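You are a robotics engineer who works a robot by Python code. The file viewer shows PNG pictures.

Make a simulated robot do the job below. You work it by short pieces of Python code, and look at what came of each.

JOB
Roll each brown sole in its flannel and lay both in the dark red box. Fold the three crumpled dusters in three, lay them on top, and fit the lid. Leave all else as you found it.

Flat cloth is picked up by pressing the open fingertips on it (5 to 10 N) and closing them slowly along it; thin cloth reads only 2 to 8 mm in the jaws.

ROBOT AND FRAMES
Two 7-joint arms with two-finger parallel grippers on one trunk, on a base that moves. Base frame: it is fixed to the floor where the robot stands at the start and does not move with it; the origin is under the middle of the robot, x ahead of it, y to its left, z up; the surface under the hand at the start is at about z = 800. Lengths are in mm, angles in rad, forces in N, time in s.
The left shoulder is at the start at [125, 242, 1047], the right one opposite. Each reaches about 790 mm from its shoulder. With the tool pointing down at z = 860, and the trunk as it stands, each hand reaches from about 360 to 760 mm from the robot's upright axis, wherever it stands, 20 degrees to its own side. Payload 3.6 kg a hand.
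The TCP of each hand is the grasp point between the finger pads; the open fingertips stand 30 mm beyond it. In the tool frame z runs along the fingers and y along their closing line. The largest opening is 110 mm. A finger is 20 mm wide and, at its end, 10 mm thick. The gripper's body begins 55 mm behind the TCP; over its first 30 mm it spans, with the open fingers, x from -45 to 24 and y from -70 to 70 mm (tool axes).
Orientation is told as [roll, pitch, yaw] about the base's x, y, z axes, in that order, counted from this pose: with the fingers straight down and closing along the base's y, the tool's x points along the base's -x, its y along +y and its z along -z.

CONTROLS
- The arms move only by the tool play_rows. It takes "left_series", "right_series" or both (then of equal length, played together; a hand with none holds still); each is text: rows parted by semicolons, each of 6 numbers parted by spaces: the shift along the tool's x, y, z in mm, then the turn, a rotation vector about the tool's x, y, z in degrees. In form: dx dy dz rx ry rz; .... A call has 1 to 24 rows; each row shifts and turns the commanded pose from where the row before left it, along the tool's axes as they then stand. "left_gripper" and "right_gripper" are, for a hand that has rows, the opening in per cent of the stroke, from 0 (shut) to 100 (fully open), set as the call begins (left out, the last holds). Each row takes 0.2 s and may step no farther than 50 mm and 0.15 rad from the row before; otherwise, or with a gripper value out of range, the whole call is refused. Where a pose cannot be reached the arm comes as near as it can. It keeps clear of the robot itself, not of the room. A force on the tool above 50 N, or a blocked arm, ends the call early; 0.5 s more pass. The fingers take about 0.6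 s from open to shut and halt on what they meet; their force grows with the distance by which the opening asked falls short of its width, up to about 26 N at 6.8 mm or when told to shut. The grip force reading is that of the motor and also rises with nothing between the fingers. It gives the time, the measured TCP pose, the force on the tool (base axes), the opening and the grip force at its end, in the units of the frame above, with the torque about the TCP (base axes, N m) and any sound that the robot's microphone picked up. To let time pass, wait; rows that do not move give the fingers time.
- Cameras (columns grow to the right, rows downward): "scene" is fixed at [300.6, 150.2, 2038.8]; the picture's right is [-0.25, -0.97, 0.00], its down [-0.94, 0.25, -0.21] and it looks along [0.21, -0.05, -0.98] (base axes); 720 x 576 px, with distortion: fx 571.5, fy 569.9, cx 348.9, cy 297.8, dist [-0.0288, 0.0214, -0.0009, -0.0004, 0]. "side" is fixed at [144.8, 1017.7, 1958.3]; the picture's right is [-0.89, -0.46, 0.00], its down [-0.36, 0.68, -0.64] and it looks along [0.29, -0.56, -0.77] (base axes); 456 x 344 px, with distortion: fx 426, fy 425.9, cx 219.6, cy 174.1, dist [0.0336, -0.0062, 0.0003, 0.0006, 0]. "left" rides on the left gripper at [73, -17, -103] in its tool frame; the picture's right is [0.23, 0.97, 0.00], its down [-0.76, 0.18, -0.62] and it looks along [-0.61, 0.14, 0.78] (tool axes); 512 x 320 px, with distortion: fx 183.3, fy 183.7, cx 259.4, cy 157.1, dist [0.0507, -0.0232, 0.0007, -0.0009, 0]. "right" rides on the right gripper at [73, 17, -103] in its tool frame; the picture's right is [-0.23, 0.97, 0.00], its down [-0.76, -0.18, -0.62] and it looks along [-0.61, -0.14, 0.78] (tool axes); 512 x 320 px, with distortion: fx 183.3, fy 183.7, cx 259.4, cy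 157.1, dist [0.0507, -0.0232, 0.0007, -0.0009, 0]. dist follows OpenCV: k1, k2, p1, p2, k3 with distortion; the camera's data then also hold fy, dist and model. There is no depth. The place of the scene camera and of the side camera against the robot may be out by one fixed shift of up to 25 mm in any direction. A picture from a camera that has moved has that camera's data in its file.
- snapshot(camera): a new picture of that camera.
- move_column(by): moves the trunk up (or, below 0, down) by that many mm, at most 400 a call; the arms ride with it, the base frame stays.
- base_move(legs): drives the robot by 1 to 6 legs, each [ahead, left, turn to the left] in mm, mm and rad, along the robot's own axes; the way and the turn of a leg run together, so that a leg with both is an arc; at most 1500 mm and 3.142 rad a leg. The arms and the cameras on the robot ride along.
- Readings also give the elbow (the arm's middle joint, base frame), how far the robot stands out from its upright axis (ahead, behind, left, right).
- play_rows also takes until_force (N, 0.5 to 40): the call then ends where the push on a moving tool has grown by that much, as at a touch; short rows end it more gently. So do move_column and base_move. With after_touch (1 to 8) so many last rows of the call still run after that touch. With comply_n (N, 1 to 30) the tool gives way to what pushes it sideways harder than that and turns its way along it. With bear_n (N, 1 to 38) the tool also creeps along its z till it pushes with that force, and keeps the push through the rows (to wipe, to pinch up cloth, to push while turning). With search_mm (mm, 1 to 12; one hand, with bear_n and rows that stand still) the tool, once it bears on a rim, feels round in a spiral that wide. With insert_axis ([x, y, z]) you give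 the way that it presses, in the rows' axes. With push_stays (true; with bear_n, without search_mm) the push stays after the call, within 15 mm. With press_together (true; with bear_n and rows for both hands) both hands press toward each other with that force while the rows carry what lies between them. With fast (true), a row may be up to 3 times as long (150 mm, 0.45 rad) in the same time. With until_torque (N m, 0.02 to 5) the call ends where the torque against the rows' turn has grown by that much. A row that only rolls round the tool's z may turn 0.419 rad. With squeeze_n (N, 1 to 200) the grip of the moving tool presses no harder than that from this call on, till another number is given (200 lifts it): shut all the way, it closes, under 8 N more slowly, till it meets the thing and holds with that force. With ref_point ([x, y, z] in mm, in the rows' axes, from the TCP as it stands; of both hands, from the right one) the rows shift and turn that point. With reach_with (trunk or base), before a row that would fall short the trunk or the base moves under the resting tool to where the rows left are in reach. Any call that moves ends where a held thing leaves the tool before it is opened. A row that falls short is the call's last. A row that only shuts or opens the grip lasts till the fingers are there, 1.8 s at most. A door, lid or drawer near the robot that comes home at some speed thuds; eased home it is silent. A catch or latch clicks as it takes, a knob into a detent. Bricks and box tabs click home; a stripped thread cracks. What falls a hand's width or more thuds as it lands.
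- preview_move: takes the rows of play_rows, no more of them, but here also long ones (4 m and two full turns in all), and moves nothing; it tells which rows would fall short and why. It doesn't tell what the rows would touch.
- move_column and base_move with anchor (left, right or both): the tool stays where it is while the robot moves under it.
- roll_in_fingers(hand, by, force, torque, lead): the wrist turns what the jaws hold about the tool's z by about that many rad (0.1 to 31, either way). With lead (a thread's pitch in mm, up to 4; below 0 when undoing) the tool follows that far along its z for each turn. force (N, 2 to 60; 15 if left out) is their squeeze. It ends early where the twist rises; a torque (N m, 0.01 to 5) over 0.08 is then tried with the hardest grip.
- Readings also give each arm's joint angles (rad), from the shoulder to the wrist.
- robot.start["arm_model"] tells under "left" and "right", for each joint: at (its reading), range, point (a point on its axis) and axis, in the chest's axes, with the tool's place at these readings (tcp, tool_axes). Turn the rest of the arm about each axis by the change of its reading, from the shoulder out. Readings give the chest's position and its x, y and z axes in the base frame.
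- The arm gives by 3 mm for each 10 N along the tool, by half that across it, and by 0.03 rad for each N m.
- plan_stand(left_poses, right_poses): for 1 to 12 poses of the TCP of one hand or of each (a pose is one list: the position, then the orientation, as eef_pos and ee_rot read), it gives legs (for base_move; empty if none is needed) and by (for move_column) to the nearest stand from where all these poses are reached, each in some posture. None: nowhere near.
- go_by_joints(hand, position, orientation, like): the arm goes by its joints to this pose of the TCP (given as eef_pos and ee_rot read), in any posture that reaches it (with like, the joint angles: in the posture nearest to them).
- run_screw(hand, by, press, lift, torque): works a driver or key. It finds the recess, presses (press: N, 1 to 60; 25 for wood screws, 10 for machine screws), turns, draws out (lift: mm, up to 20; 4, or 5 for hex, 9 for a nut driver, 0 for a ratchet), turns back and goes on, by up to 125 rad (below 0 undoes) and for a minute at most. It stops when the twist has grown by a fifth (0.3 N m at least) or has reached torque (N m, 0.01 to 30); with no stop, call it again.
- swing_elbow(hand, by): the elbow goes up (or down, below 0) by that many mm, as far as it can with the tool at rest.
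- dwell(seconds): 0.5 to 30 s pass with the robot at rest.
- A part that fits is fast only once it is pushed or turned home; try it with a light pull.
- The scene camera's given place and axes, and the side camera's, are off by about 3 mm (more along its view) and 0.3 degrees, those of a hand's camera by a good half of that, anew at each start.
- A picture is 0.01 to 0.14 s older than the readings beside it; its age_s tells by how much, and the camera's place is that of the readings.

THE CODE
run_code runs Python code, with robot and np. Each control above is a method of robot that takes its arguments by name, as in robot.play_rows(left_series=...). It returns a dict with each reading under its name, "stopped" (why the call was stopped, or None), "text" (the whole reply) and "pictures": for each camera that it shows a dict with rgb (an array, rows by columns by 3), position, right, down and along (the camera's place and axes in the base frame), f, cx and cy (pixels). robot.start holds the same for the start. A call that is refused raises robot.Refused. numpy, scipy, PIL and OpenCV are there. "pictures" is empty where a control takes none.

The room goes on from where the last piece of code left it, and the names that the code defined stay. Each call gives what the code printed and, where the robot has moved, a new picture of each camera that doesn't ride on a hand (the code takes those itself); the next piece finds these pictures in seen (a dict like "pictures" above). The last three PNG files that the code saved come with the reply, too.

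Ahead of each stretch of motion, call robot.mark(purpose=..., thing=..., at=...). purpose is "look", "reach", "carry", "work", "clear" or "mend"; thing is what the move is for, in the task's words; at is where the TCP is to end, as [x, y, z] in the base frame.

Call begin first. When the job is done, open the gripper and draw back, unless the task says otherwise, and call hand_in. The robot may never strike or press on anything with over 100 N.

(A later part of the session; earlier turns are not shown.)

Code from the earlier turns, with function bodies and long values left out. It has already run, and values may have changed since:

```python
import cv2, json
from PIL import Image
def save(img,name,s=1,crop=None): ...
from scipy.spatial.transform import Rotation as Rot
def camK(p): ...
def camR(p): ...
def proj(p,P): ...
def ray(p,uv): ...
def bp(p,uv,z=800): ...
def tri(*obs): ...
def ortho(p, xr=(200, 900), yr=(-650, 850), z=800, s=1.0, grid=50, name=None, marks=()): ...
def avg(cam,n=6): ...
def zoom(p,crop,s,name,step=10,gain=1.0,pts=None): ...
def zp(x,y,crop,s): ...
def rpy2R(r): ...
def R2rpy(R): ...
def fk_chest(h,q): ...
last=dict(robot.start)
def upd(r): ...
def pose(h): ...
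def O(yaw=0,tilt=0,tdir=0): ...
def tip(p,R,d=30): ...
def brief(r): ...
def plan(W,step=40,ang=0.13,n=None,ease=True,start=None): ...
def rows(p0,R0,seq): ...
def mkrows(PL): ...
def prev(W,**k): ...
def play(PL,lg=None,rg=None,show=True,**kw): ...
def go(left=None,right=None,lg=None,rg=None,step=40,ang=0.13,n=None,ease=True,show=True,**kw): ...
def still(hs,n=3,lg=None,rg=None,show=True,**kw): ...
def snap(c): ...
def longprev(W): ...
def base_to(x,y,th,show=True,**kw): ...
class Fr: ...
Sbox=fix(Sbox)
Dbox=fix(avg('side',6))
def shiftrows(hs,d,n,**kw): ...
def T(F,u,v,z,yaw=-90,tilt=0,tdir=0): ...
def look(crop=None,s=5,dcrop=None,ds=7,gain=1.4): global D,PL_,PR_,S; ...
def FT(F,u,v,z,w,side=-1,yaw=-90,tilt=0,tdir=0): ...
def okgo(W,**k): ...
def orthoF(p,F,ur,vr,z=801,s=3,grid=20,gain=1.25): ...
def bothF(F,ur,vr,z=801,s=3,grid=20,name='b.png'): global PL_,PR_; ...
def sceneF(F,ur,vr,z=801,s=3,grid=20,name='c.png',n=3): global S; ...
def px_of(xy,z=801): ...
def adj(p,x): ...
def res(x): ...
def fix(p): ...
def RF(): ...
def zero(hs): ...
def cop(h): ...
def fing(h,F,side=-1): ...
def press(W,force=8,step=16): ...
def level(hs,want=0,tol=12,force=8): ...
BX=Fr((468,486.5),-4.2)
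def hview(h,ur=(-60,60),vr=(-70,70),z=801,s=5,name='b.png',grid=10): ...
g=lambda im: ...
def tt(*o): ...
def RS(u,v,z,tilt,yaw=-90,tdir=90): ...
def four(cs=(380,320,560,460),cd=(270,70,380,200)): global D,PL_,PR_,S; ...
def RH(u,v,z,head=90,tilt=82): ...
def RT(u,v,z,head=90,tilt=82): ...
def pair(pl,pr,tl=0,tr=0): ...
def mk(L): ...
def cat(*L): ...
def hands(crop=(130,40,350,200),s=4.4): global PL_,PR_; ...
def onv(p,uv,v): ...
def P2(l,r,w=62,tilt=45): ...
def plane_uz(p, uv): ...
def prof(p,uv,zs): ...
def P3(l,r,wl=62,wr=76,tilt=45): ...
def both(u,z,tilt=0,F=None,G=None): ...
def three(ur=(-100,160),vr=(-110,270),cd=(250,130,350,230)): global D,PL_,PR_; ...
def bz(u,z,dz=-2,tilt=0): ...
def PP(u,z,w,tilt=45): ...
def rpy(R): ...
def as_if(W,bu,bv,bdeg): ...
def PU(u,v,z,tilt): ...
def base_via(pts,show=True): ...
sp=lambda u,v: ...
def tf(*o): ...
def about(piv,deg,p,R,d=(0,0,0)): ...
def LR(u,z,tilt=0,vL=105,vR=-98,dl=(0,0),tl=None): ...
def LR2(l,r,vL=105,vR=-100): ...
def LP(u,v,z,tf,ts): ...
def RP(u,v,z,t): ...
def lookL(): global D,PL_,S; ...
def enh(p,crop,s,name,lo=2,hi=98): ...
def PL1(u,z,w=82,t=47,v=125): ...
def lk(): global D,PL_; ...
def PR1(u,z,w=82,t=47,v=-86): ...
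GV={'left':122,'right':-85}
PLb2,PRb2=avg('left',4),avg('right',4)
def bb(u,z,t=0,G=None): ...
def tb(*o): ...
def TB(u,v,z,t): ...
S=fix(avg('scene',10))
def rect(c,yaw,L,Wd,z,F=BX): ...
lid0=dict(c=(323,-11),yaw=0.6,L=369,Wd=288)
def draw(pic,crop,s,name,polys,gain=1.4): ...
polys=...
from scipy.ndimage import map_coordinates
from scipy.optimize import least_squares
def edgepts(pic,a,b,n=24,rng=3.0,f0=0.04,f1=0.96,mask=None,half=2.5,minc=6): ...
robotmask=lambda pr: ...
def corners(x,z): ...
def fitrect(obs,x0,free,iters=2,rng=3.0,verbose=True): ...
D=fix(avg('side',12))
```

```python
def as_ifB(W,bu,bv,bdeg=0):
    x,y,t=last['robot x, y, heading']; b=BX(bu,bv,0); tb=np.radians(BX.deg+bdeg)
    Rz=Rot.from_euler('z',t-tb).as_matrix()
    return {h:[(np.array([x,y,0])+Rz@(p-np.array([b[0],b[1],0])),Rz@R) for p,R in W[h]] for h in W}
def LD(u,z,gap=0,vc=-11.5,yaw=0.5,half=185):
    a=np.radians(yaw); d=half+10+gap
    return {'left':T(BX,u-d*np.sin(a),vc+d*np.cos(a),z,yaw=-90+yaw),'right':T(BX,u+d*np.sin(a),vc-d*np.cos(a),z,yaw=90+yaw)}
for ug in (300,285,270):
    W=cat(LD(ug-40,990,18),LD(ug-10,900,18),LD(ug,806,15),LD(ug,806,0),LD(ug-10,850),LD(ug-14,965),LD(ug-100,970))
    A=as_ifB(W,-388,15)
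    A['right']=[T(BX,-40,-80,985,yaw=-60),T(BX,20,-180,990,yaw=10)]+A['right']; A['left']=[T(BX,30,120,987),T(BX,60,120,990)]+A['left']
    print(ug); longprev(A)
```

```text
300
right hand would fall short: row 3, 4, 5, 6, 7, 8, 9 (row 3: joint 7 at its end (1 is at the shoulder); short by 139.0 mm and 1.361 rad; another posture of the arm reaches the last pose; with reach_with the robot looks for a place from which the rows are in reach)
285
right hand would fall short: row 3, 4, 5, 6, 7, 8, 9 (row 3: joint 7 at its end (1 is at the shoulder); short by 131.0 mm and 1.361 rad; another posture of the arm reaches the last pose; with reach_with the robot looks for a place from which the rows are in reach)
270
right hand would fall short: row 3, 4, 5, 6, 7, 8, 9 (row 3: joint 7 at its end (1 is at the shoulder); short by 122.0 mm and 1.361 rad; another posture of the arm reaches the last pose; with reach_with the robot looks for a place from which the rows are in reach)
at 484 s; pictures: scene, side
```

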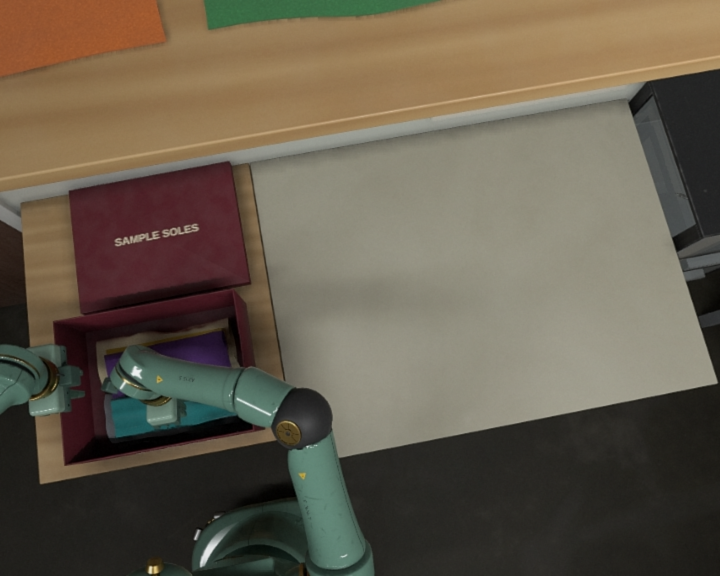

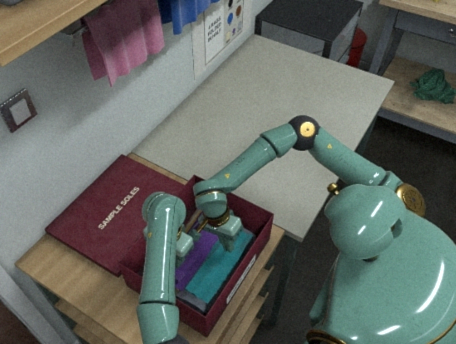

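```python
for ug in (315,300,285):
    W=cat(LD(ug-40,990,18),LD(ug-10,900,18),LD(ug,806,15),LD(ug,806,0),LD(ug-10,850),LD(ug-14,965),LD(ug-100,970))
    A=as_ifB(W,-388,15)
    A['right']=[T(BX,-40,-80,985,yaw=-120),T(BX,20,-180,990,yaw=-200)]+A['right']; A['left']=[T(BX,30,120,987),T(BX,60,120,990)]+A['left']
    print(ug); longprev(A)
# placing from a stand further back, or from the same stand
for bu in (-388,-450,-520):
    W=cat(LD(60,970),LD(-20,965,vc=0,yaw=0),LD(-20,915,vc=0,yaw=0))
    A=as_ifB(W,bu,15)
    A['right']=[T(BX,-40,-80,985,yaw=-120),T(BX,20,-180,990,yaw=-200),T(BX,60,-280,990,yaw=-270)]+A['right']; A['left']=[T(BX,30,120,987),T(BX,60,120,990),T(BX,60,120,990)]+A['left']
    print('place',bu); longprev(A)
```

```text
315
every row is in reach
300
every row is in reach
285
every row is in reach
place -388
every row is in reach
place -450
every row is in reach
place -520
every row is in reach
at 484 s; pictures: scene, side
```

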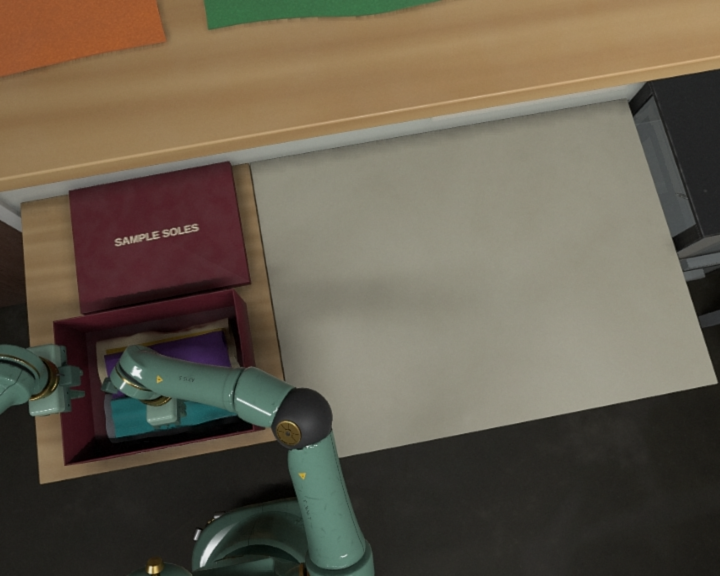

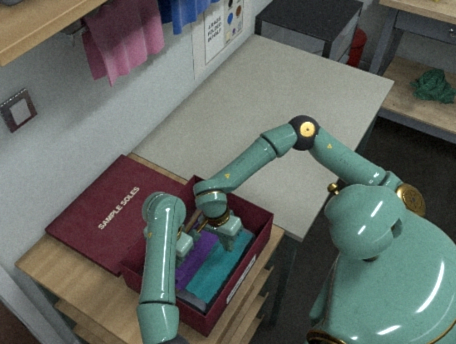

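```python
def onB(p,uv,v):
    d=ray(p,uv)[0]; o=p['position']; t=(v-BX.inv(o)[1])/(d@BX.v); return BX.inv(o+t*d)
for uv in ((338,254),(333,270),(329,290),(326,305),(323,322),(309,314),(318,290),(324,215)):
    print(uv,[ (onB(D,uv,v)-[-545,0,0]).round(0).tolist() for v in (-52,30)])
save(g(D['rgb']),'a.png',2.2); save(g(S['rgb'][:330]),'b.png',1.5)
```

```text
(338, 254) [[194.0, -52.0, 1098.0], [191.0, 30.0, 1227.0]]
(333, 270) [[190.0, -52.0, 1024.0], [187.0, 30.0, 1164.0]]
(329, 290) [[180.0, -52.0, 925.0], [178.0, 30.0, 1080.0]]
(326, 305) [[171.0, -52.0, 840.0], [171.0, 30.0, 1008.0]]
(323, 322) [[159.0, -52.0, 734.0], [160.0, 30.0, 918.0]]
(309, 314) [[202.0, -52.0, 735.0], [198.0, 30.0, 918.0]]
(318, 290) [[205.0, -52.0, 896.0], [200.0, 30.0, 1055.0]]
(324, 215) [[251.0, -52.0, 1211.0], [239.0, 30.0, 1323.0]]
at 484 s; pictures: a.png, b.png
```

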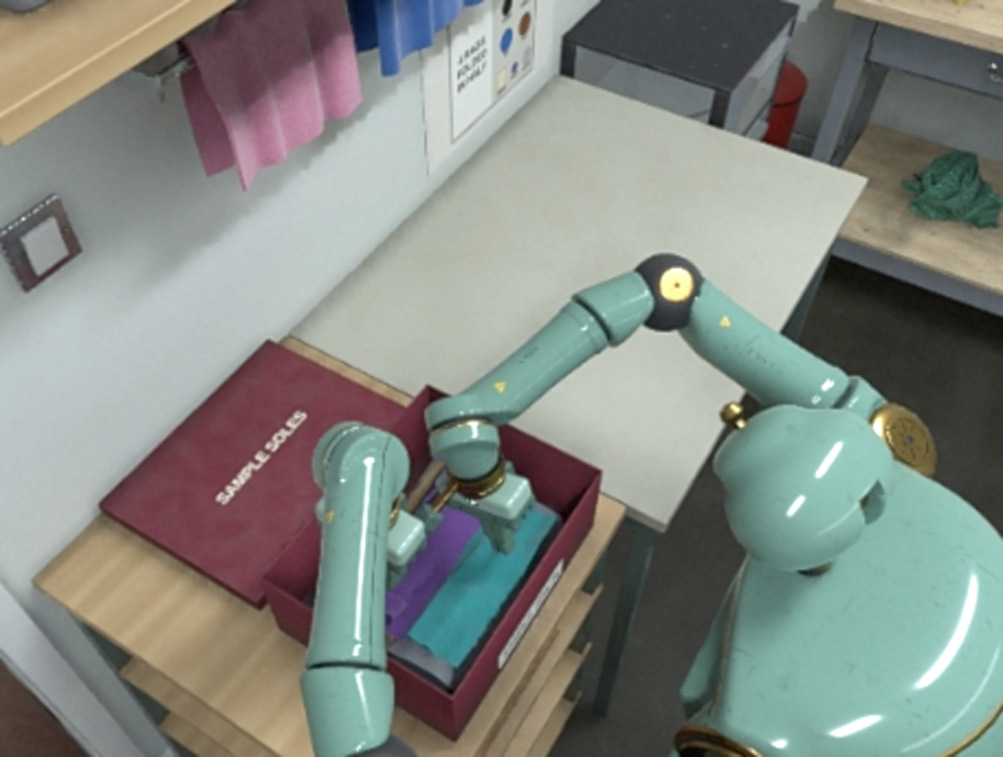

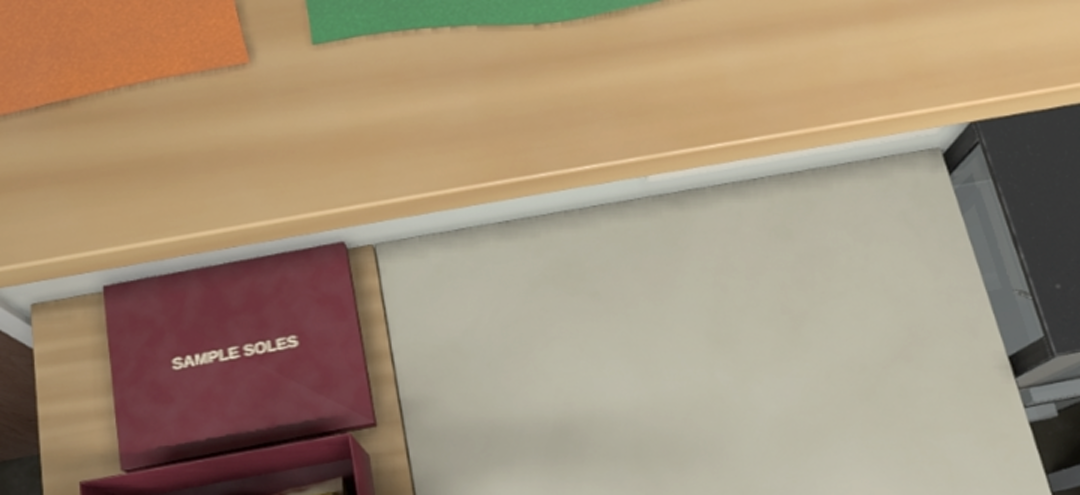

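```python
def lineplane(pA,a,b,pB,c):
    n=np.cross(ray(pA,a)[0],ray(pA,b)[0]); d=ray(pB,c)[0]; o=pB['position']
    t=((pA['position']-o)@n)/(d@n); return BX.inv(o+t*d)
print('shelf lower front',lineplane(S,(10,289/1.5-1),(700,108/1.5),D,(60/2.2,110/2.2)), lineplane(S,(10,289/1.5-1),(700,108/1.5),D,(200/2.2,22/2.2)))
zoom(D,(0,0,200,110),5,'a.png',gain=1.2)
print('pink low',[onB(D,(245/2.2,188/2.2),v).round(0) for v in (-100,-200,-300,-400)])
print(last['left_elbow'],last['right_elbow'])
```

```text
shelf lower front [  35.7  252.5 1672.6] [  36.7  146.5 1670.8]
pink low [array([ 321., -100., 1262.]), array([ 438., -200., 1144.]), array([ 555., -300., 1027.]), array([ 672., -400.,  910.])]
[328.9, 843.0, 1143.9] [313.9, 210.9, 1173.1]
at 484 s; pictures: a.png
```

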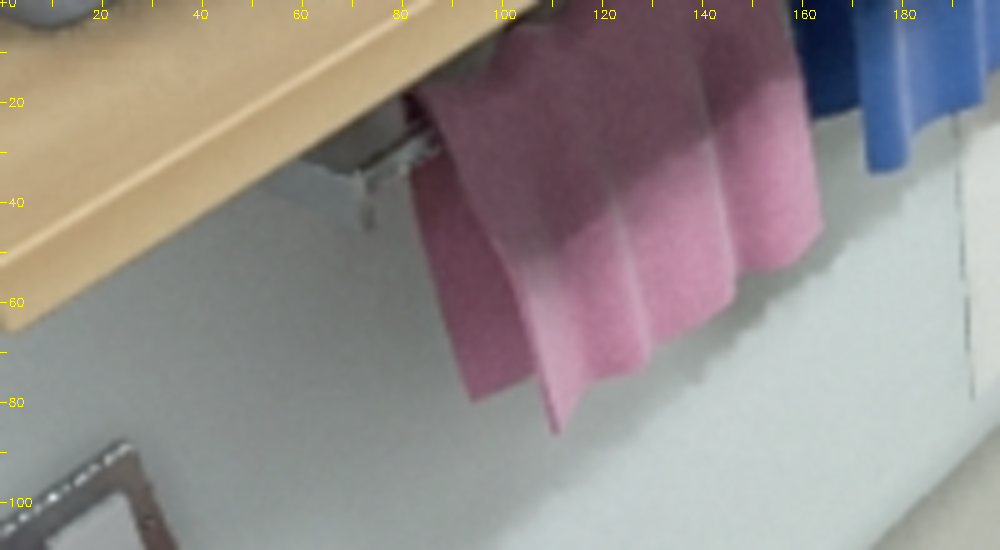

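```python
W={'right':[T(BX,-42,-55,950,yaw=-100,tilt=9,tdir=180),T(BX,-5,-120,988,yaw=-130,tilt=2,tdir=180),T(BX,45,-210,992,yaw=-172),T(BX,95,-291,990,yaw=-215)],
   'left':[T(BX,18,122,987),T(BX,38,126,989),T(BX,66,130,990),T(BX,95,134,990)]}
robot.mark(purpose='reach',thing='lid',at=[float(x) for x in LD(285,806,15)['left'][0]])
okgo(W,step=36,ang=0.14,lg=104,rg=104)
sceneF(BX,(-170,170),(-210,210),848,2.4,20,'b.png',n=4)
b=BX(-405,15,0); base_to(b[0],b[1],np.radians(BX.deg))
for h in GV: p,R=pose(h); print(h,BX.inv(p+R[:,2]*30))
print(BX.inv(np.r_[last['robot x, y, heading'][:2],0]))
PL_=avg('left',3); PR_=avg('right',3); save(np.vstack([g(PL_['rgb']),g(PR_['rgb'])]),'a.png',1.8)
```

```text
18 rows: every row is in reach
t=488.0 stopped=None
 l p=[572.4, 613.3, 1020.2] rpy=[0.0, 0.0, -94.0] F=[0.0, -0.4, -0.2] w=103.5 g=0.0 q=[2.16, 0.44, -1.55, 1.12, 2.58, -2.29, -0.02]
 r p=[541.4, 189.7, 1020.9] rpy=[0.0, 0.0, 140.7] F=[-0.3, 1.3, 0.5] w=104.0 g=0.1 q=[2.48, 0.44, -2.2, 1.12, -1.53, 1.87, 0.51]
t=491.4 stopped=None
 l p=[716.9, 676.1, 1019.7] rpy=[0.0, 0.0, -93.6] F=[0.1, -0.5, -0.3] w=103.5 g=0.0 q=[2.16, 0.44, -1.55, 1.12, 2.58, -2.29, -0.02]
 r p=[689.4, 252.7, 1021.0] rpy=[0.0, 0.0, 141.2] F=[0.1, 1.0, 0.1] w=104.0 g=0.1 q=[2.48, 0.44, -2.2, 1.12, -1.53, 1.87, 0.51]
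 base [66.8, 529.8, -0.07]
left [234.3 207.3 989.7]
right [ 237.9 -217.   991. ]
[-403.3   13.8    0. ]
at 491 s; pictures: scene, side, b.png, a.png
```

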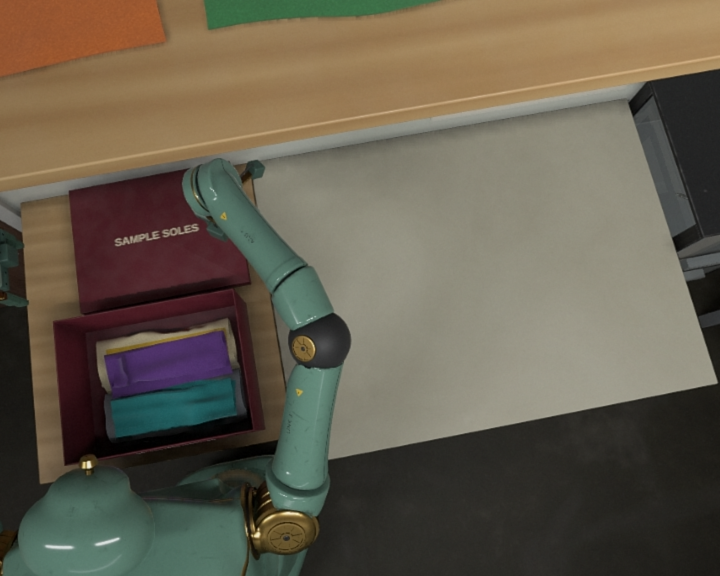

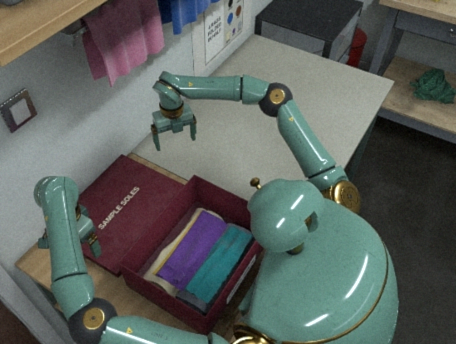

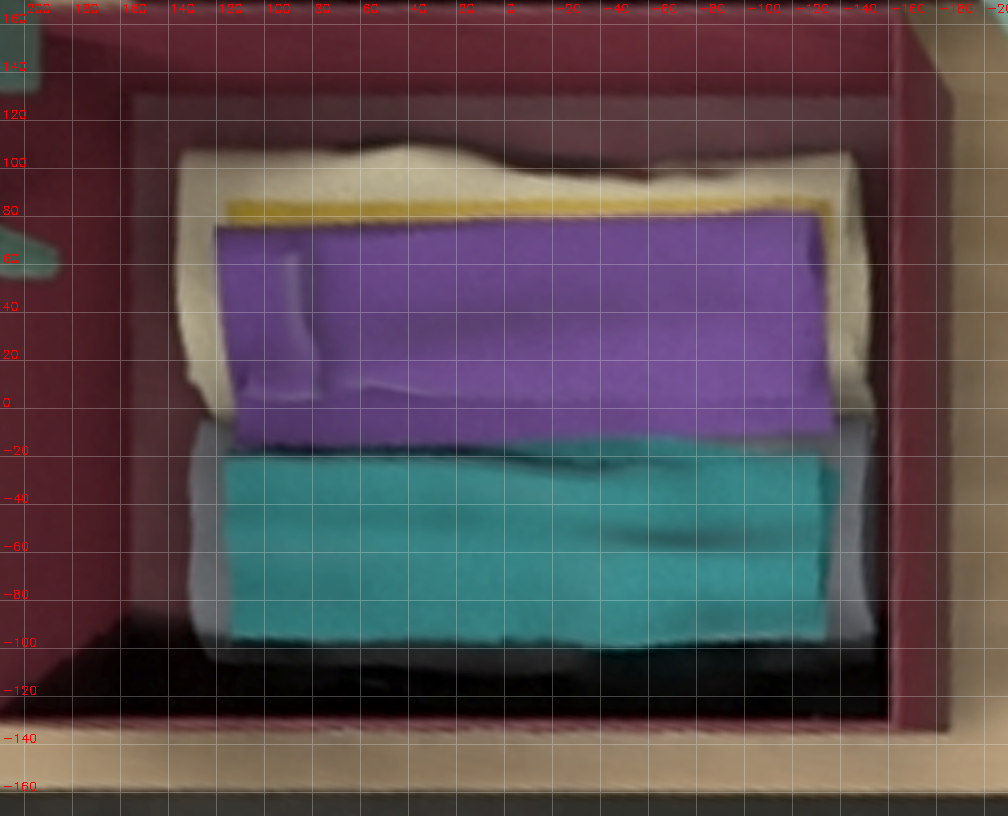

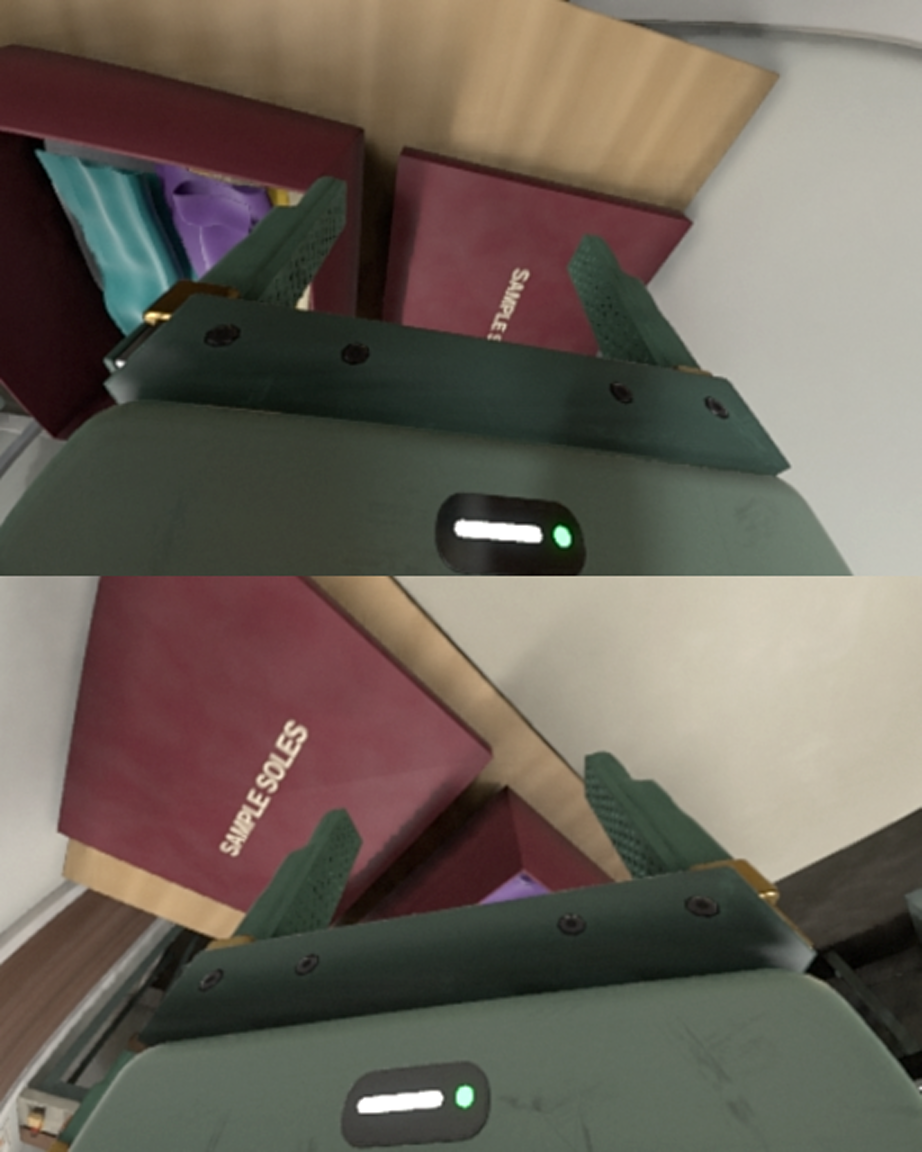

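```python
Sref1=S; Sref2=fix(avg('scene',10)); Dref2=fix(avg('side',12)); PLr,PRr=avg('left',6),avg('right',6)
a=LD(262,930,19); b=LD(282,860,17); c=LD(286,812,14)
a['right']=T(BX,262,-224,935,yaw=-245)
W=cat(a,b,c)
robot.mark(purpose='reach',thing='lid',at=[float(x) for x in c['left'][0]])
okgo(W,step=24,ang=0.13)
PL_=avg('left',4); PR_=avg('right',4); save(np.vstack([g(PL_['rgb'][:230]),g(PR_['rgb'][:230])]),'a.png',2)
```

```text
11 rows: every row is in reach
t=494.1 stopped=None
 l p=[765.8, 661.5, 842.0] rpy=[0.2, 0.0, -93.7] F=[-0.2, -0.5, -0.2] w=103.5 g=0.0 q=[1.79, 0.32, -1.46, 0.9, 2.09, -1.94, -0.36]
 r p=[738.6, 245.9, 842.0] rpy=[-0.1, 0.0, 86.3] F=[-0.1, 1.1, 0.2] w=104.0 g=0.1 q=[2.08, 0.37, -2.16, 0.92, -1.55, 1.55, 1.53]
at 494 s; pictures: scene, side, a.png
```

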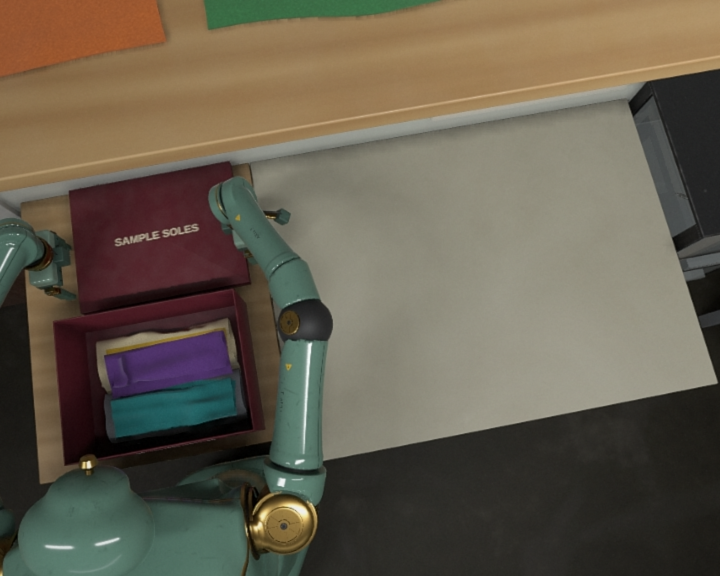

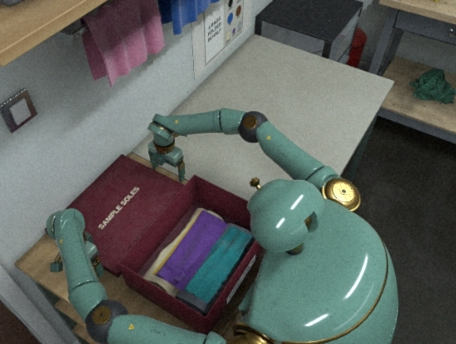

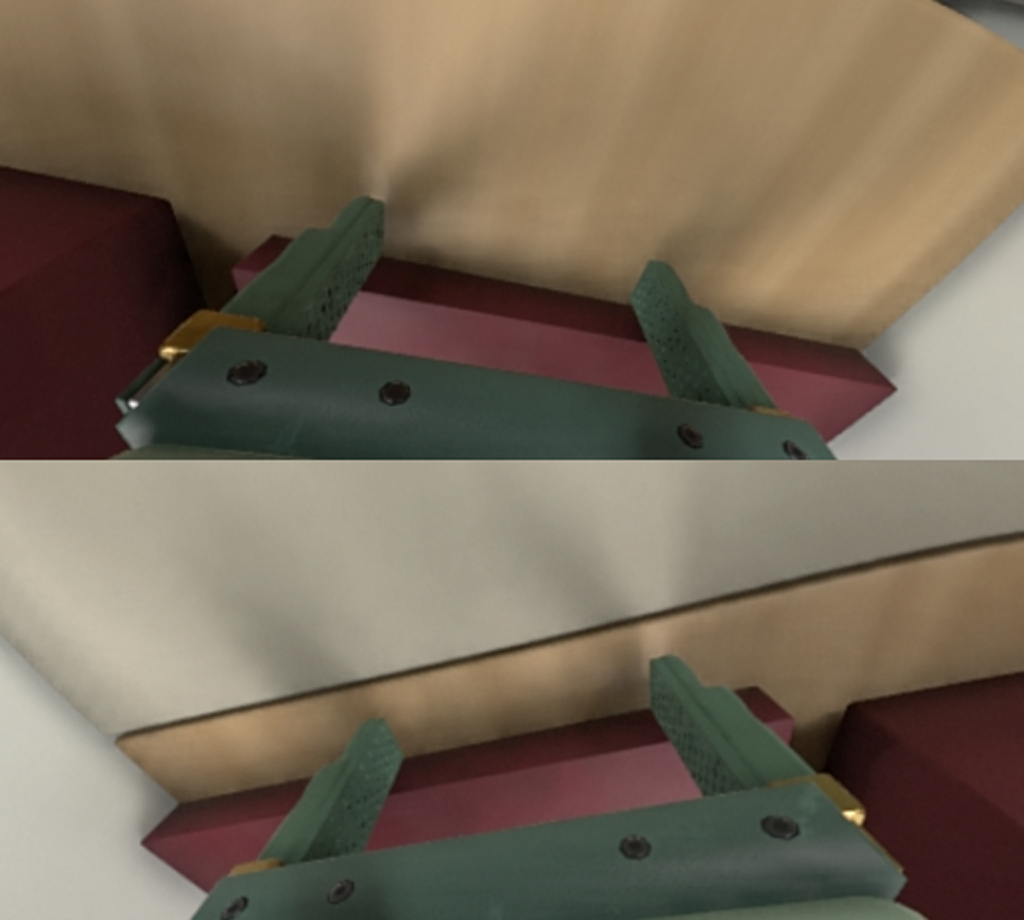

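```python
def endfit(pic,cs,Wd=290,side=1,x0=None,rot=True):
    """cs: pixel corners near-bottom, near-top, far-top, far-bottom; returns centre u, v of the face, z bottom, H, yaw, pitch"""
    def pts(x):
        u,v,z,H,yw,pt=x; R=Rot.from_euler('zy',[yw,pt],degrees=True).as_matrix()
        L=np.array([[-Wd/2,0,0],[-Wd/2,0,H],[Wd/2,0,H],[Wd/2,0,0]])@R.T+[u,v,z]
        return np.array([BX(*q) for q in L])
    r=least_squares(lambda x:(proj(pic,pts(x))-np.array(cs)).ravel(),x0)
    return r.x.round(2),np.abs(r.fun).max().round(2)
h2=lambda x,y:(x/2-.5,y/2-.5)
print(endfit(PL_,[h2(274,235),h2(232,271),h2(897,389),h2(861,351)],x0=[323,174,800,25,0,0]))
print(endfit(PR_,[h2(759,686-460),h2(795,719-460),h2(141,843-460),h2(178,804-460)],x0=[323,-197,800,25,0,0]))
for h in GV: p,R=pose(h); print(h,BX.inv(p+R[:,2]*30))
zoom(PL_,(100,100,170,160),12,'a.png',gain=1.8); zoom(PL_,(400,155,470,215),12,'b.png',gain=1.8)
```

```text
(array([ 3.2934e+02,  1.7742e+02,  8.0305e+02,  2.6320e+01, -3.3000e-01,
        7.3000e-01]), np.float64(1.14))
(array([ 3.3372e+02, -2.0103e+02,  8.0017e+02,  2.6030e+01,  1.2800e+00,
        5.6000e-01]), np.float64(0.67))
left [284.3 196.3 812. ]
right [ 287.6 -220.1  812. ]
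at 494 s; pictures: a.png, b.png
```

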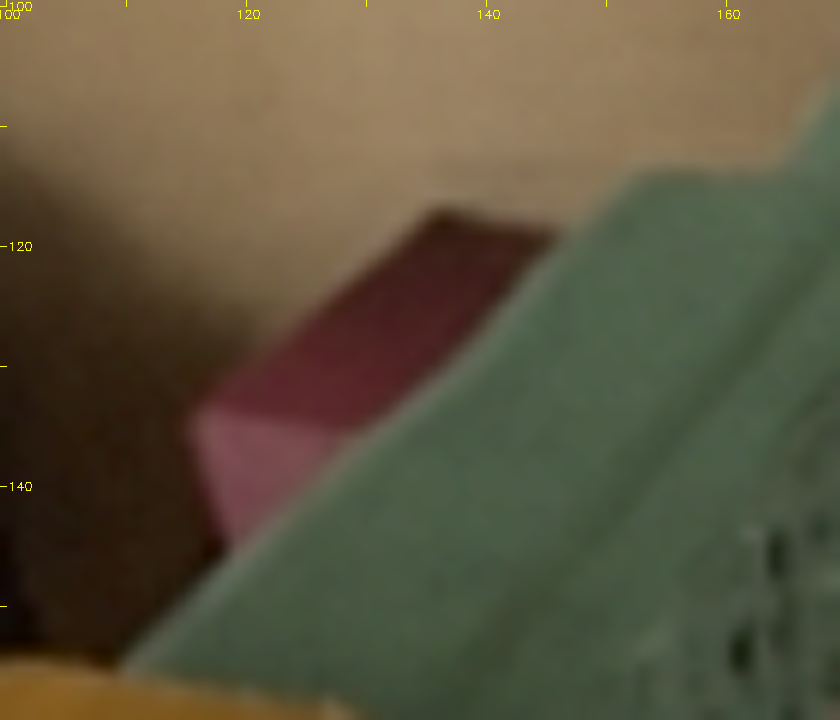

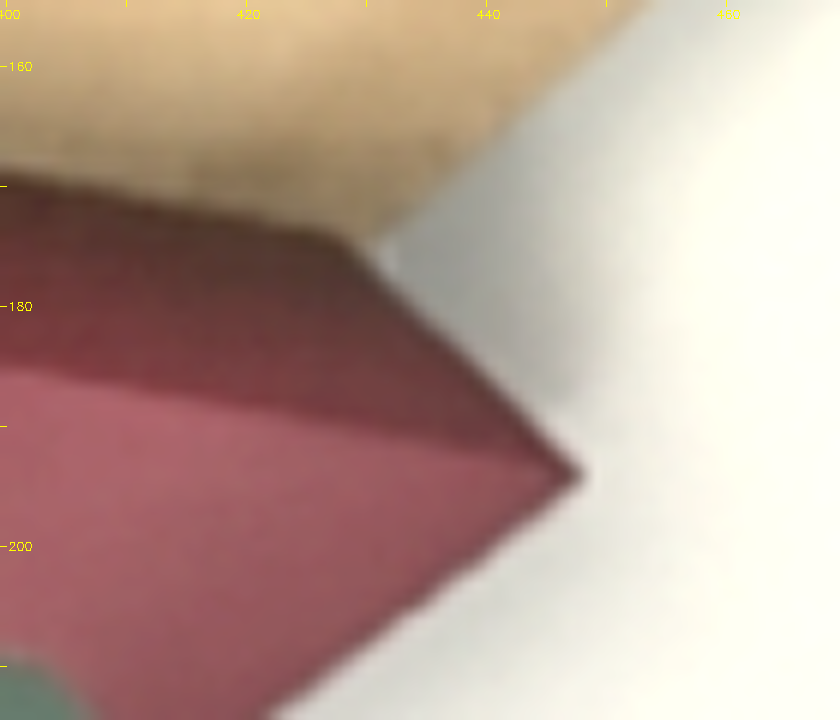

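```python
a={'left':T(BX,284.5,192,808,yaw=-90.2),'right':T(BX,288.5,-215.5,806,yaw=91.2)}
b={'left':T(BX,284.5,188,806,yaw=-90.3),'right':T(BX,288.5,-212,804,yaw=91.3)}
robot.mark(purpose='reach',thing='lid',at=[float(x) for x in b['left'][0]])
play(cat(a,b))
F0={h:np.array(last[h+'_ft_force']) for h in GV}; M0={h:np.array(last[h+'_moment']) for h in GV}
def rep():
    for h in GV:
        p,R=pose(h); F=np.array(last[h+'_ft_force'])-F0[h]; M=np.array(last[h+'_moment'])-M0[h]
        print(h,BX.inv(p+R[:,2]*30),'F',np.round([F@BX.u,F@BX.v,F[2]],1),'M',np.round([M@BX.u,M@BX.v,M[2]],2),'yaw',round(np.degrees(last[h+'_ee_rot'][2])-BX.deg,2))
rep()
r=still(['left','right'],n=4,bear_n=12,press_together=True,ref_point=[-198,0,20]); print(r['text']); rep()
```

```text
t=494.9 stopped=None
 l p=[765.3, 654.5, 836.2] rpy=[0.2, 0.1, -94.2] F=[0.1, -0.4, -0.4] w=103.5 g=0.1 q=[1.78, 0.3, -1.46, 0.89, 2.08, -1.93, -0.36]
 r p=[740.5, 253.6, 833.8] rpy=[0.0, -0.1, 87.1] F=[0.0, 1.3, 0.2] w=104.0 g=0.0 q=[2.06, 0.34, -2.15, 0.9, -1.54, 1.54, 1.53]
left [284.3 189.4 806.2] F [0. 0. 0.] M [0. 0. 0.] yaw -89.99
right [ 288.8 -212.3  803.8] F [0. 0. 0.] M [0. 0. 0.] yaw 91.29
t=496.0 stopped=None
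 l p=[764.5, 649.4, 836.4] rpy=[0.2, 0.6, -93.7] F=[0.7, 9.8, -0.5] w=103.5 g=0.1 q=[1.78, 0.29, -1.46, 0.89, 2.07, -1.94, -0.34]
 r p=[740.4, 259.2, 834.0] rpy=[0.0, 0.5, 86.7] F=[-1.2, -9.8, 1.4] w=104.2 g=0.1 q=[2.06, 0.33, -2.15, 0.9, -1.55, 1.54, 1.55]
time: 496.0
left_eef_pos: [764.5, 649.4, 836.4]
left_ee_rot: [0.003, 0.011, -1.635]
left_ft_force: [0.7, 9.8, -0.5]
left_mean force: [0.71, 7.34, 0.24]
left_moment: [0.15, 0.01, 0.21]
left_width: 103.5
left_grip_force: 0.1
left_joint angles: [1.784, 0.286, -1.463, 0.887, 2.073, -1.937, -0.342]
left_elbow: [519.1, 803.2, 1026.0]
right_eef_pos: [740.4, 259.2, 834.0]
right_ee_rot: [0.0, 0.008, 1.513]
right_ft_force: [-1.2, -9.8, 1.4]
right_mean force: [-0.98, -6.93, 0.84]
right_moment: [-0.3, 0.08, -0.15]
right_width: 104.2
right_grip_force: 0.1
right_joint angles: [2.058, 0.332, -2.155, 0.899, -1.552, 1.545, 1.552]
right_elbow: [468.9, 182.0, 1090.1]
left joints allow a turn about the tool's z of: [2.618, -3.665]
right joints allow a turn about the tool's z of: [1.396, -4.538]
trunk travel left (down, up): [-167.0, 596.0]
robot x, y, heading: [66.6, 529.7, -0.07]
stands out: [760.0, 320.0, 370.0, 400.0]
chest position: [173.0, 524.0, 1054.1]
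chest axes: [[0.9542, -0.0669, -0.2915], [0.0699, 0.9976, 0.0], [0.2908, -0.0204, 0.9566]]
left [283.9 184.5 806.4] F [-0.1 10.2 -0.1] M [ 0.1 -0.   0.2] yaw -89.48
right [ 288.3 -207.   804. ] F [ -0.4 -11.2   1.2] M [-0.14  0.08 -0.16] yaw 90.89
at 496 s; pictures: scene, side
```

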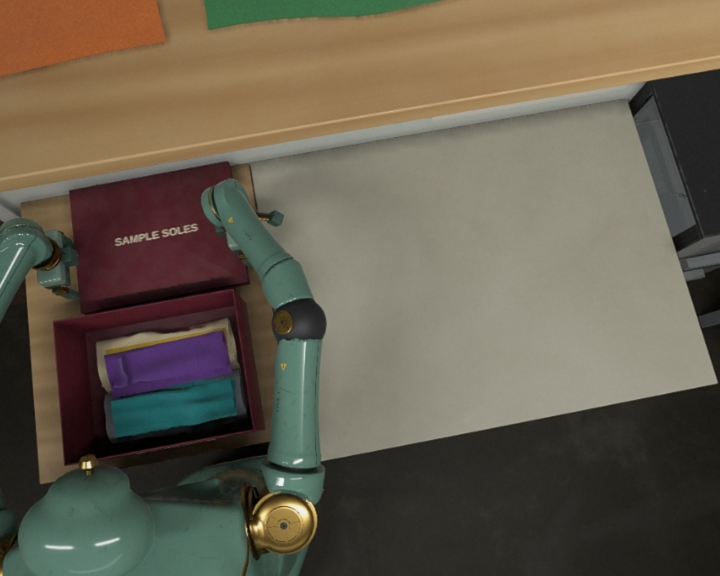

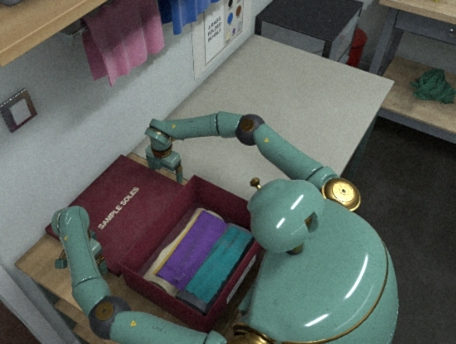

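```python
def carry(ds,force=13,show=True,**kw):
    """ds: list of cumulative shifts in BX axes, one for each row"""
    PL={}
    for h in ('left','right'):
        p,R=pose(h); PL[h]=[(p+BX.u*d[0]+BX.v*d[1]+np.array([0,0,d[2]]),R) for d in ds]
    r=play(PL,show=False,bear_n=force,press_together=True,ref_point=[-196,0,20],**kw)
    print('t',r['time'],r['stopped'],[l for l in r['text'].split('\n') if 'sound' in l or 'heard' in l or 'micro' in l])
    if show: rep()
    return r
robot.mark(purpose='carry',thing='lid',at=[float(x) for x in BX(-36,196,950)])
carry([(0,0,0),(-1,0,4),(-3,0,11),(-5,0,20)])
PL_=avg('left',2); PR_=avg('right',2); save(np.vstack([g(PL_['rgb'][:230]),g(PR_['rgb'][:230])]),'a.png',2)
```

```text
t 497.3 None []
left [279.8 184.  825.6] F [-0.1 12.6 -0.4] M [ 0.15 -0.04  0.13] yaw -89.48
right [ 283.7 -207.1  823.5] F [ -0.  -13.   -0.7] M [-0.17  0.08 -0.11] yaw 90.89
at 497 s; pictures: scene, side, a.png
```

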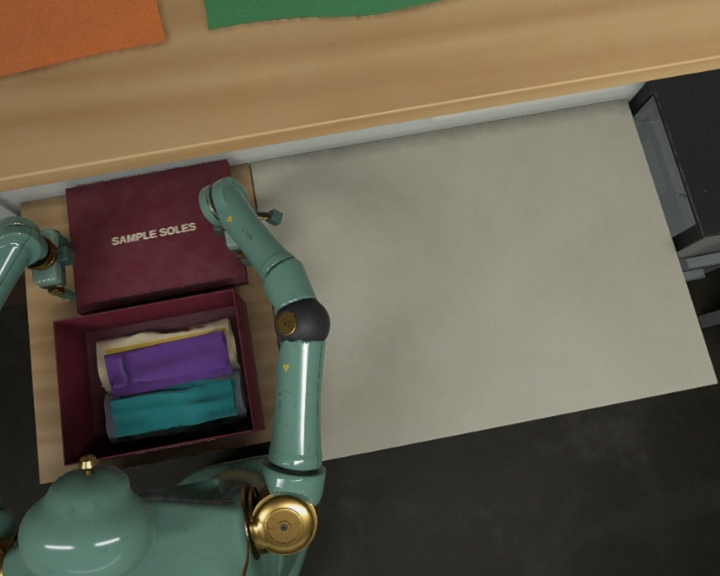

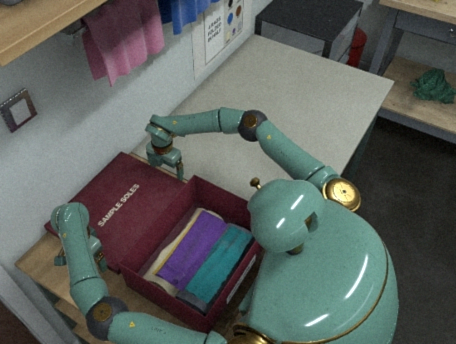

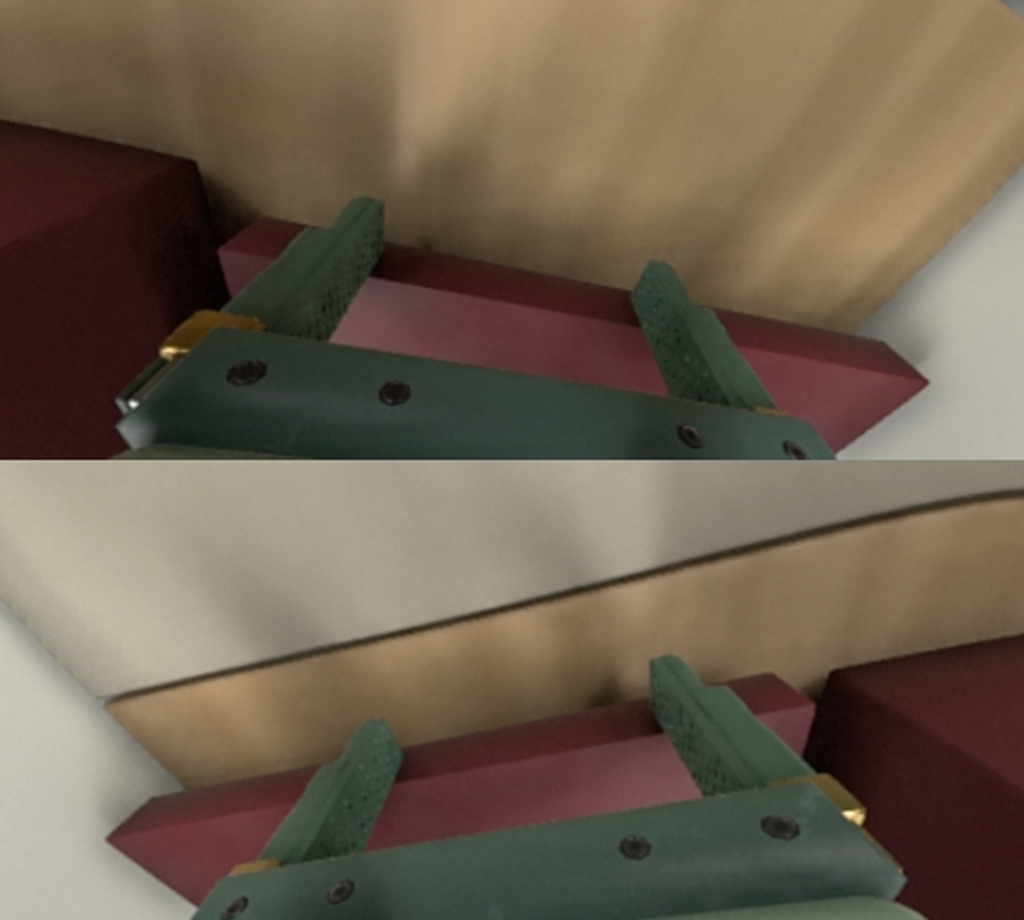

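```python
K=[(-4,0,40),(-9,0,90),(-15,1,124),(-42,3,141),(-120,7,143),(-250,11,141),(-316,12,133)]
W={}
for h in ('left','right'):
    p,R=pose(h); W[h]=[(p+BX.u*d[0]+BX.v*d[1]+np.array([0,0,d[2]]),R) for d in K]
r=prev(W,step=22)
if 'every row' in r['text']:
    PLn=plan(W,22,0.13,None,True); p0=pose('left')[0]
    ds=[((q-p0)@BX.u,(q-p0)@BX.v,(q-p0)[2]) for q,_ in PLn['left']]
    carry(ds)
    PL_=avg('left',6); PR_=avg('right',6); save(np.vstack([g(PL_['rgb'][:230]),g(PR_['rgb'][:230])]),'a.png',2)
```

```text
21 rows: every row is in reach
t 502.0 None []
left [-35.6 195.5 960.6] F [-1.  14.1 -0.5] M [0.2  0.13 0.12] yaw -90.11
right [ -32.8 -192.8  956.3] F [  1.1 -14.2  -0.6] M [-0.18 -0.03 -0.56] yaw 90.2
at 502 s; pictures: scene, side, a.png
```

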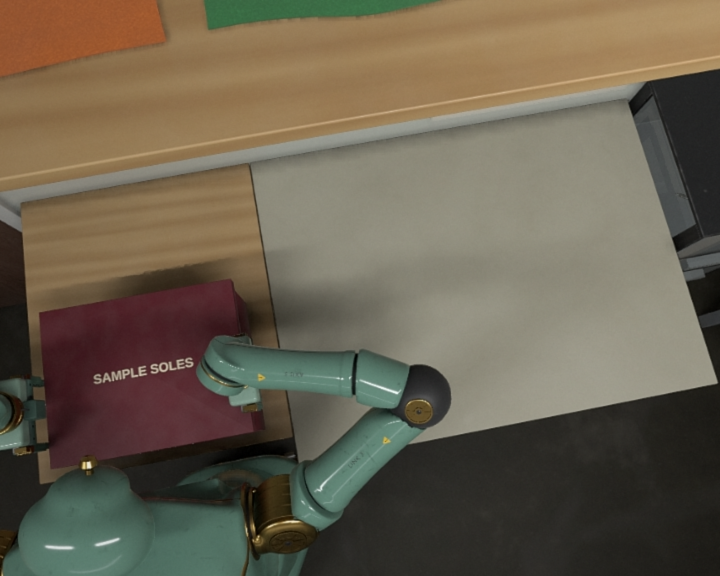

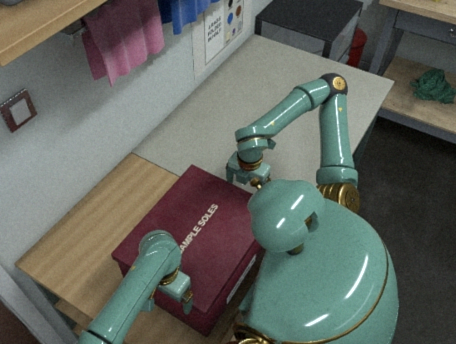

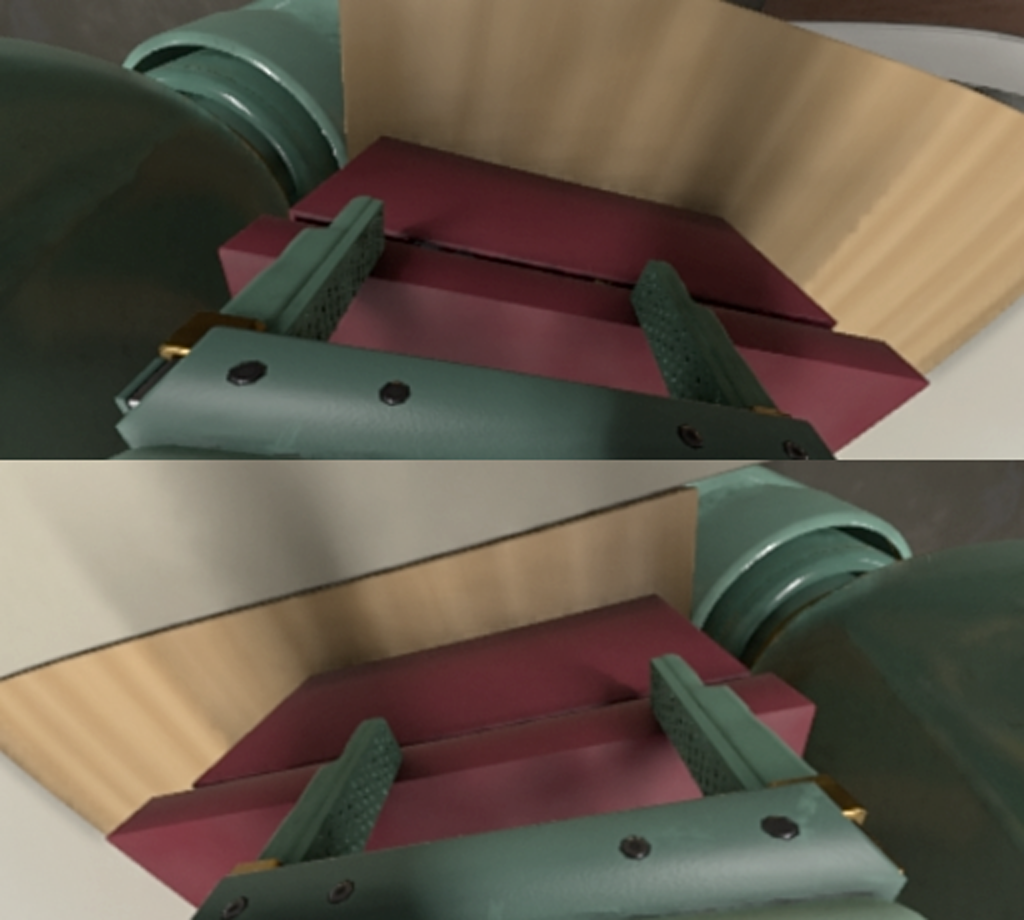

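```python
PL_=avg('left',12); PR_=avg('right',12)
WB,HB,WL_,HL_=279.0,139.0,292.0,26.3
def face(x,Wd,H):
    u,v,z,rz,ry,rx=x; R=Rot.from_euler('zyx',[rz,ry,rx],degrees=True).as_matrix()
    return lambda a,b,c=0: BX(*(np.array([a*Wd/2,c,b*H])@R.T+[u,v,z]))
def fitface(pic,cs,Wd,H,x0,sgn,extra=False,freeH=True,verbose=True,skip=()):
    # corners: near-bottom, near-top, far-top, far-bottom
    ab=[(-1,0),(-1,1),(1,1),(1,0)]
    r=least_squares(lambda x:np.r_[(proj(pic,np.array([face(x[:6],Wd,x[6])(*q) for q in ab]))-np.array(cs)).ravel(),x[5]*0.5,(x[6]-H)*0.2],list(x0)+[H]); x=r.x
    E=[((-1,0,0),(1,0,0),0.02,0.98,60),((-1,1,0),(1,1,0),0.02,0.98,60),((-1,0,0),(-1,1,0),0.15,0.85,14),((1,0,0),(1,1,0),0.15,0.85,14)]
    if extra: E+=[((-1,1,0),(-1,1,-sgn*25),0.15,0.9,8),((1,1,0),(1,1,-sgn*45),0.15,0.9,10)]
    for it in range(2):
        f=face(x[:6],Wd,x[6]); M=[edgepts(pic,f(*a),f(*b),n=n,rng=1.6,f0=f0,f1=f1,mask=fmask,half=1.5,minc=3) if i not in skip else [] for i,(a,b,f0,f1,n) in enumerate(E)]
        def res(x,parts=False):
            f=face(x[:6],Wd,x[6]); R_=[np.array([(q-proj(pic,f(*a)+t*(f(*b)-f(*a))))@nn for t,q,nn,c in pts]) for (a,b,_,_,_),pts in zip(E,M)]
            return R_ if parts else np.r_[np.concatenate(R_),x[5]*0.3,(x[6]-H)*(0.1 if freeH else 5)]
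        x=least_squares(res,x,loss='soft_l1',f_scale=0.1).x
    if verbose: print(x.round(2),[(len(r),round(float(np.median(r)),2),round(float(r.std()),2)) for r in res(x,True) if len(r)])
    return x
fmask=lambda pr:(((pr[:,1]-pr[:,0])>10)&(pr[:,1]>45)).any()
np.set_printoptions(suppress=True)
cLb=[h2(382,136),h2(292,213),h2(837,324),h2(722,217)]; cLl=[h2(265,214),h2(218,249),h2(930,382),h2(883,340)]
cRb=[h2(657,594-460),h2(752,675-460),h2(193,786-460),h2(309,674-460)]; cRl=[h2(772,672-460),h2(816,705-460),h2(105,839-460),h2(154,798-460)]
xLb=fitface(PL_,cLb,WB,HB,[3,180,800,0,0,0],1); xLl=fitface(PL_,cLl,WL_,HL_,[3,186,952,0,0,0],1,extra=True)
xRb=fitface(PR_,cRb,WB,HB,[3,-180,800,0,0,0],-1); xRl=fitface(PR_,cRl,WL_,HL_,[3,-186,952,0,0,0],-1,extra=True)
def showfit(pic,xs,name,crop=(90,55,480,215),s=3):
    draw(pic,crop,s,name,[([face(x[:6],w,x[6])(*q) for q in [(-1,0),(-1,1),(1,1),(1,0)]],(0,255,0)) for x,w in xs],gain=1.8)
showfit(PL_,[(xLb,WB),(xLl,WL_)],'a.png'); showfit(PR_,[(xRb,WB),(xRl,WL_)],'b.png',crop=(40,55,430,215))
```

```text
[  2.2  181.98 796.08  -0.17   0.52  -0.17 144.76] [(60, 0.0, 0.12), (42, 0.0, 0.45), (13, -0.02, 0.2), (14, 0.0, 0.08)]
[  9.33 186.44 952.99  -0.63   0.84   0.04  28.14] [(29, 0.01, 0.28), (49, -0.04, 0.39), (14, -0.13, 0.14), (14, 0.03, 0.1), (7, 0.13, 0.06), (10, -0.0, 0.15)]
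[   8.72 -179.45  796.96   -0.17   -0.68   -0.17  145.17] [(60, -0.0, 0.25), (46, 0.01, 0.53), (13, 0.01, 0.3), (14, -0.01, 0.09)]
[  13.41 -182.95  949.03    0.43    0.33    1.48   27.97] [(47, -0.03, 0.5), (46, 0.05, 0.45), (14, 0.06, 0.07), (14, 0.01, 0.14), (8, -0.24, 0.16), (10, 0.0, 0.13)]
at 502 s; pictures: a.png, b.png
```

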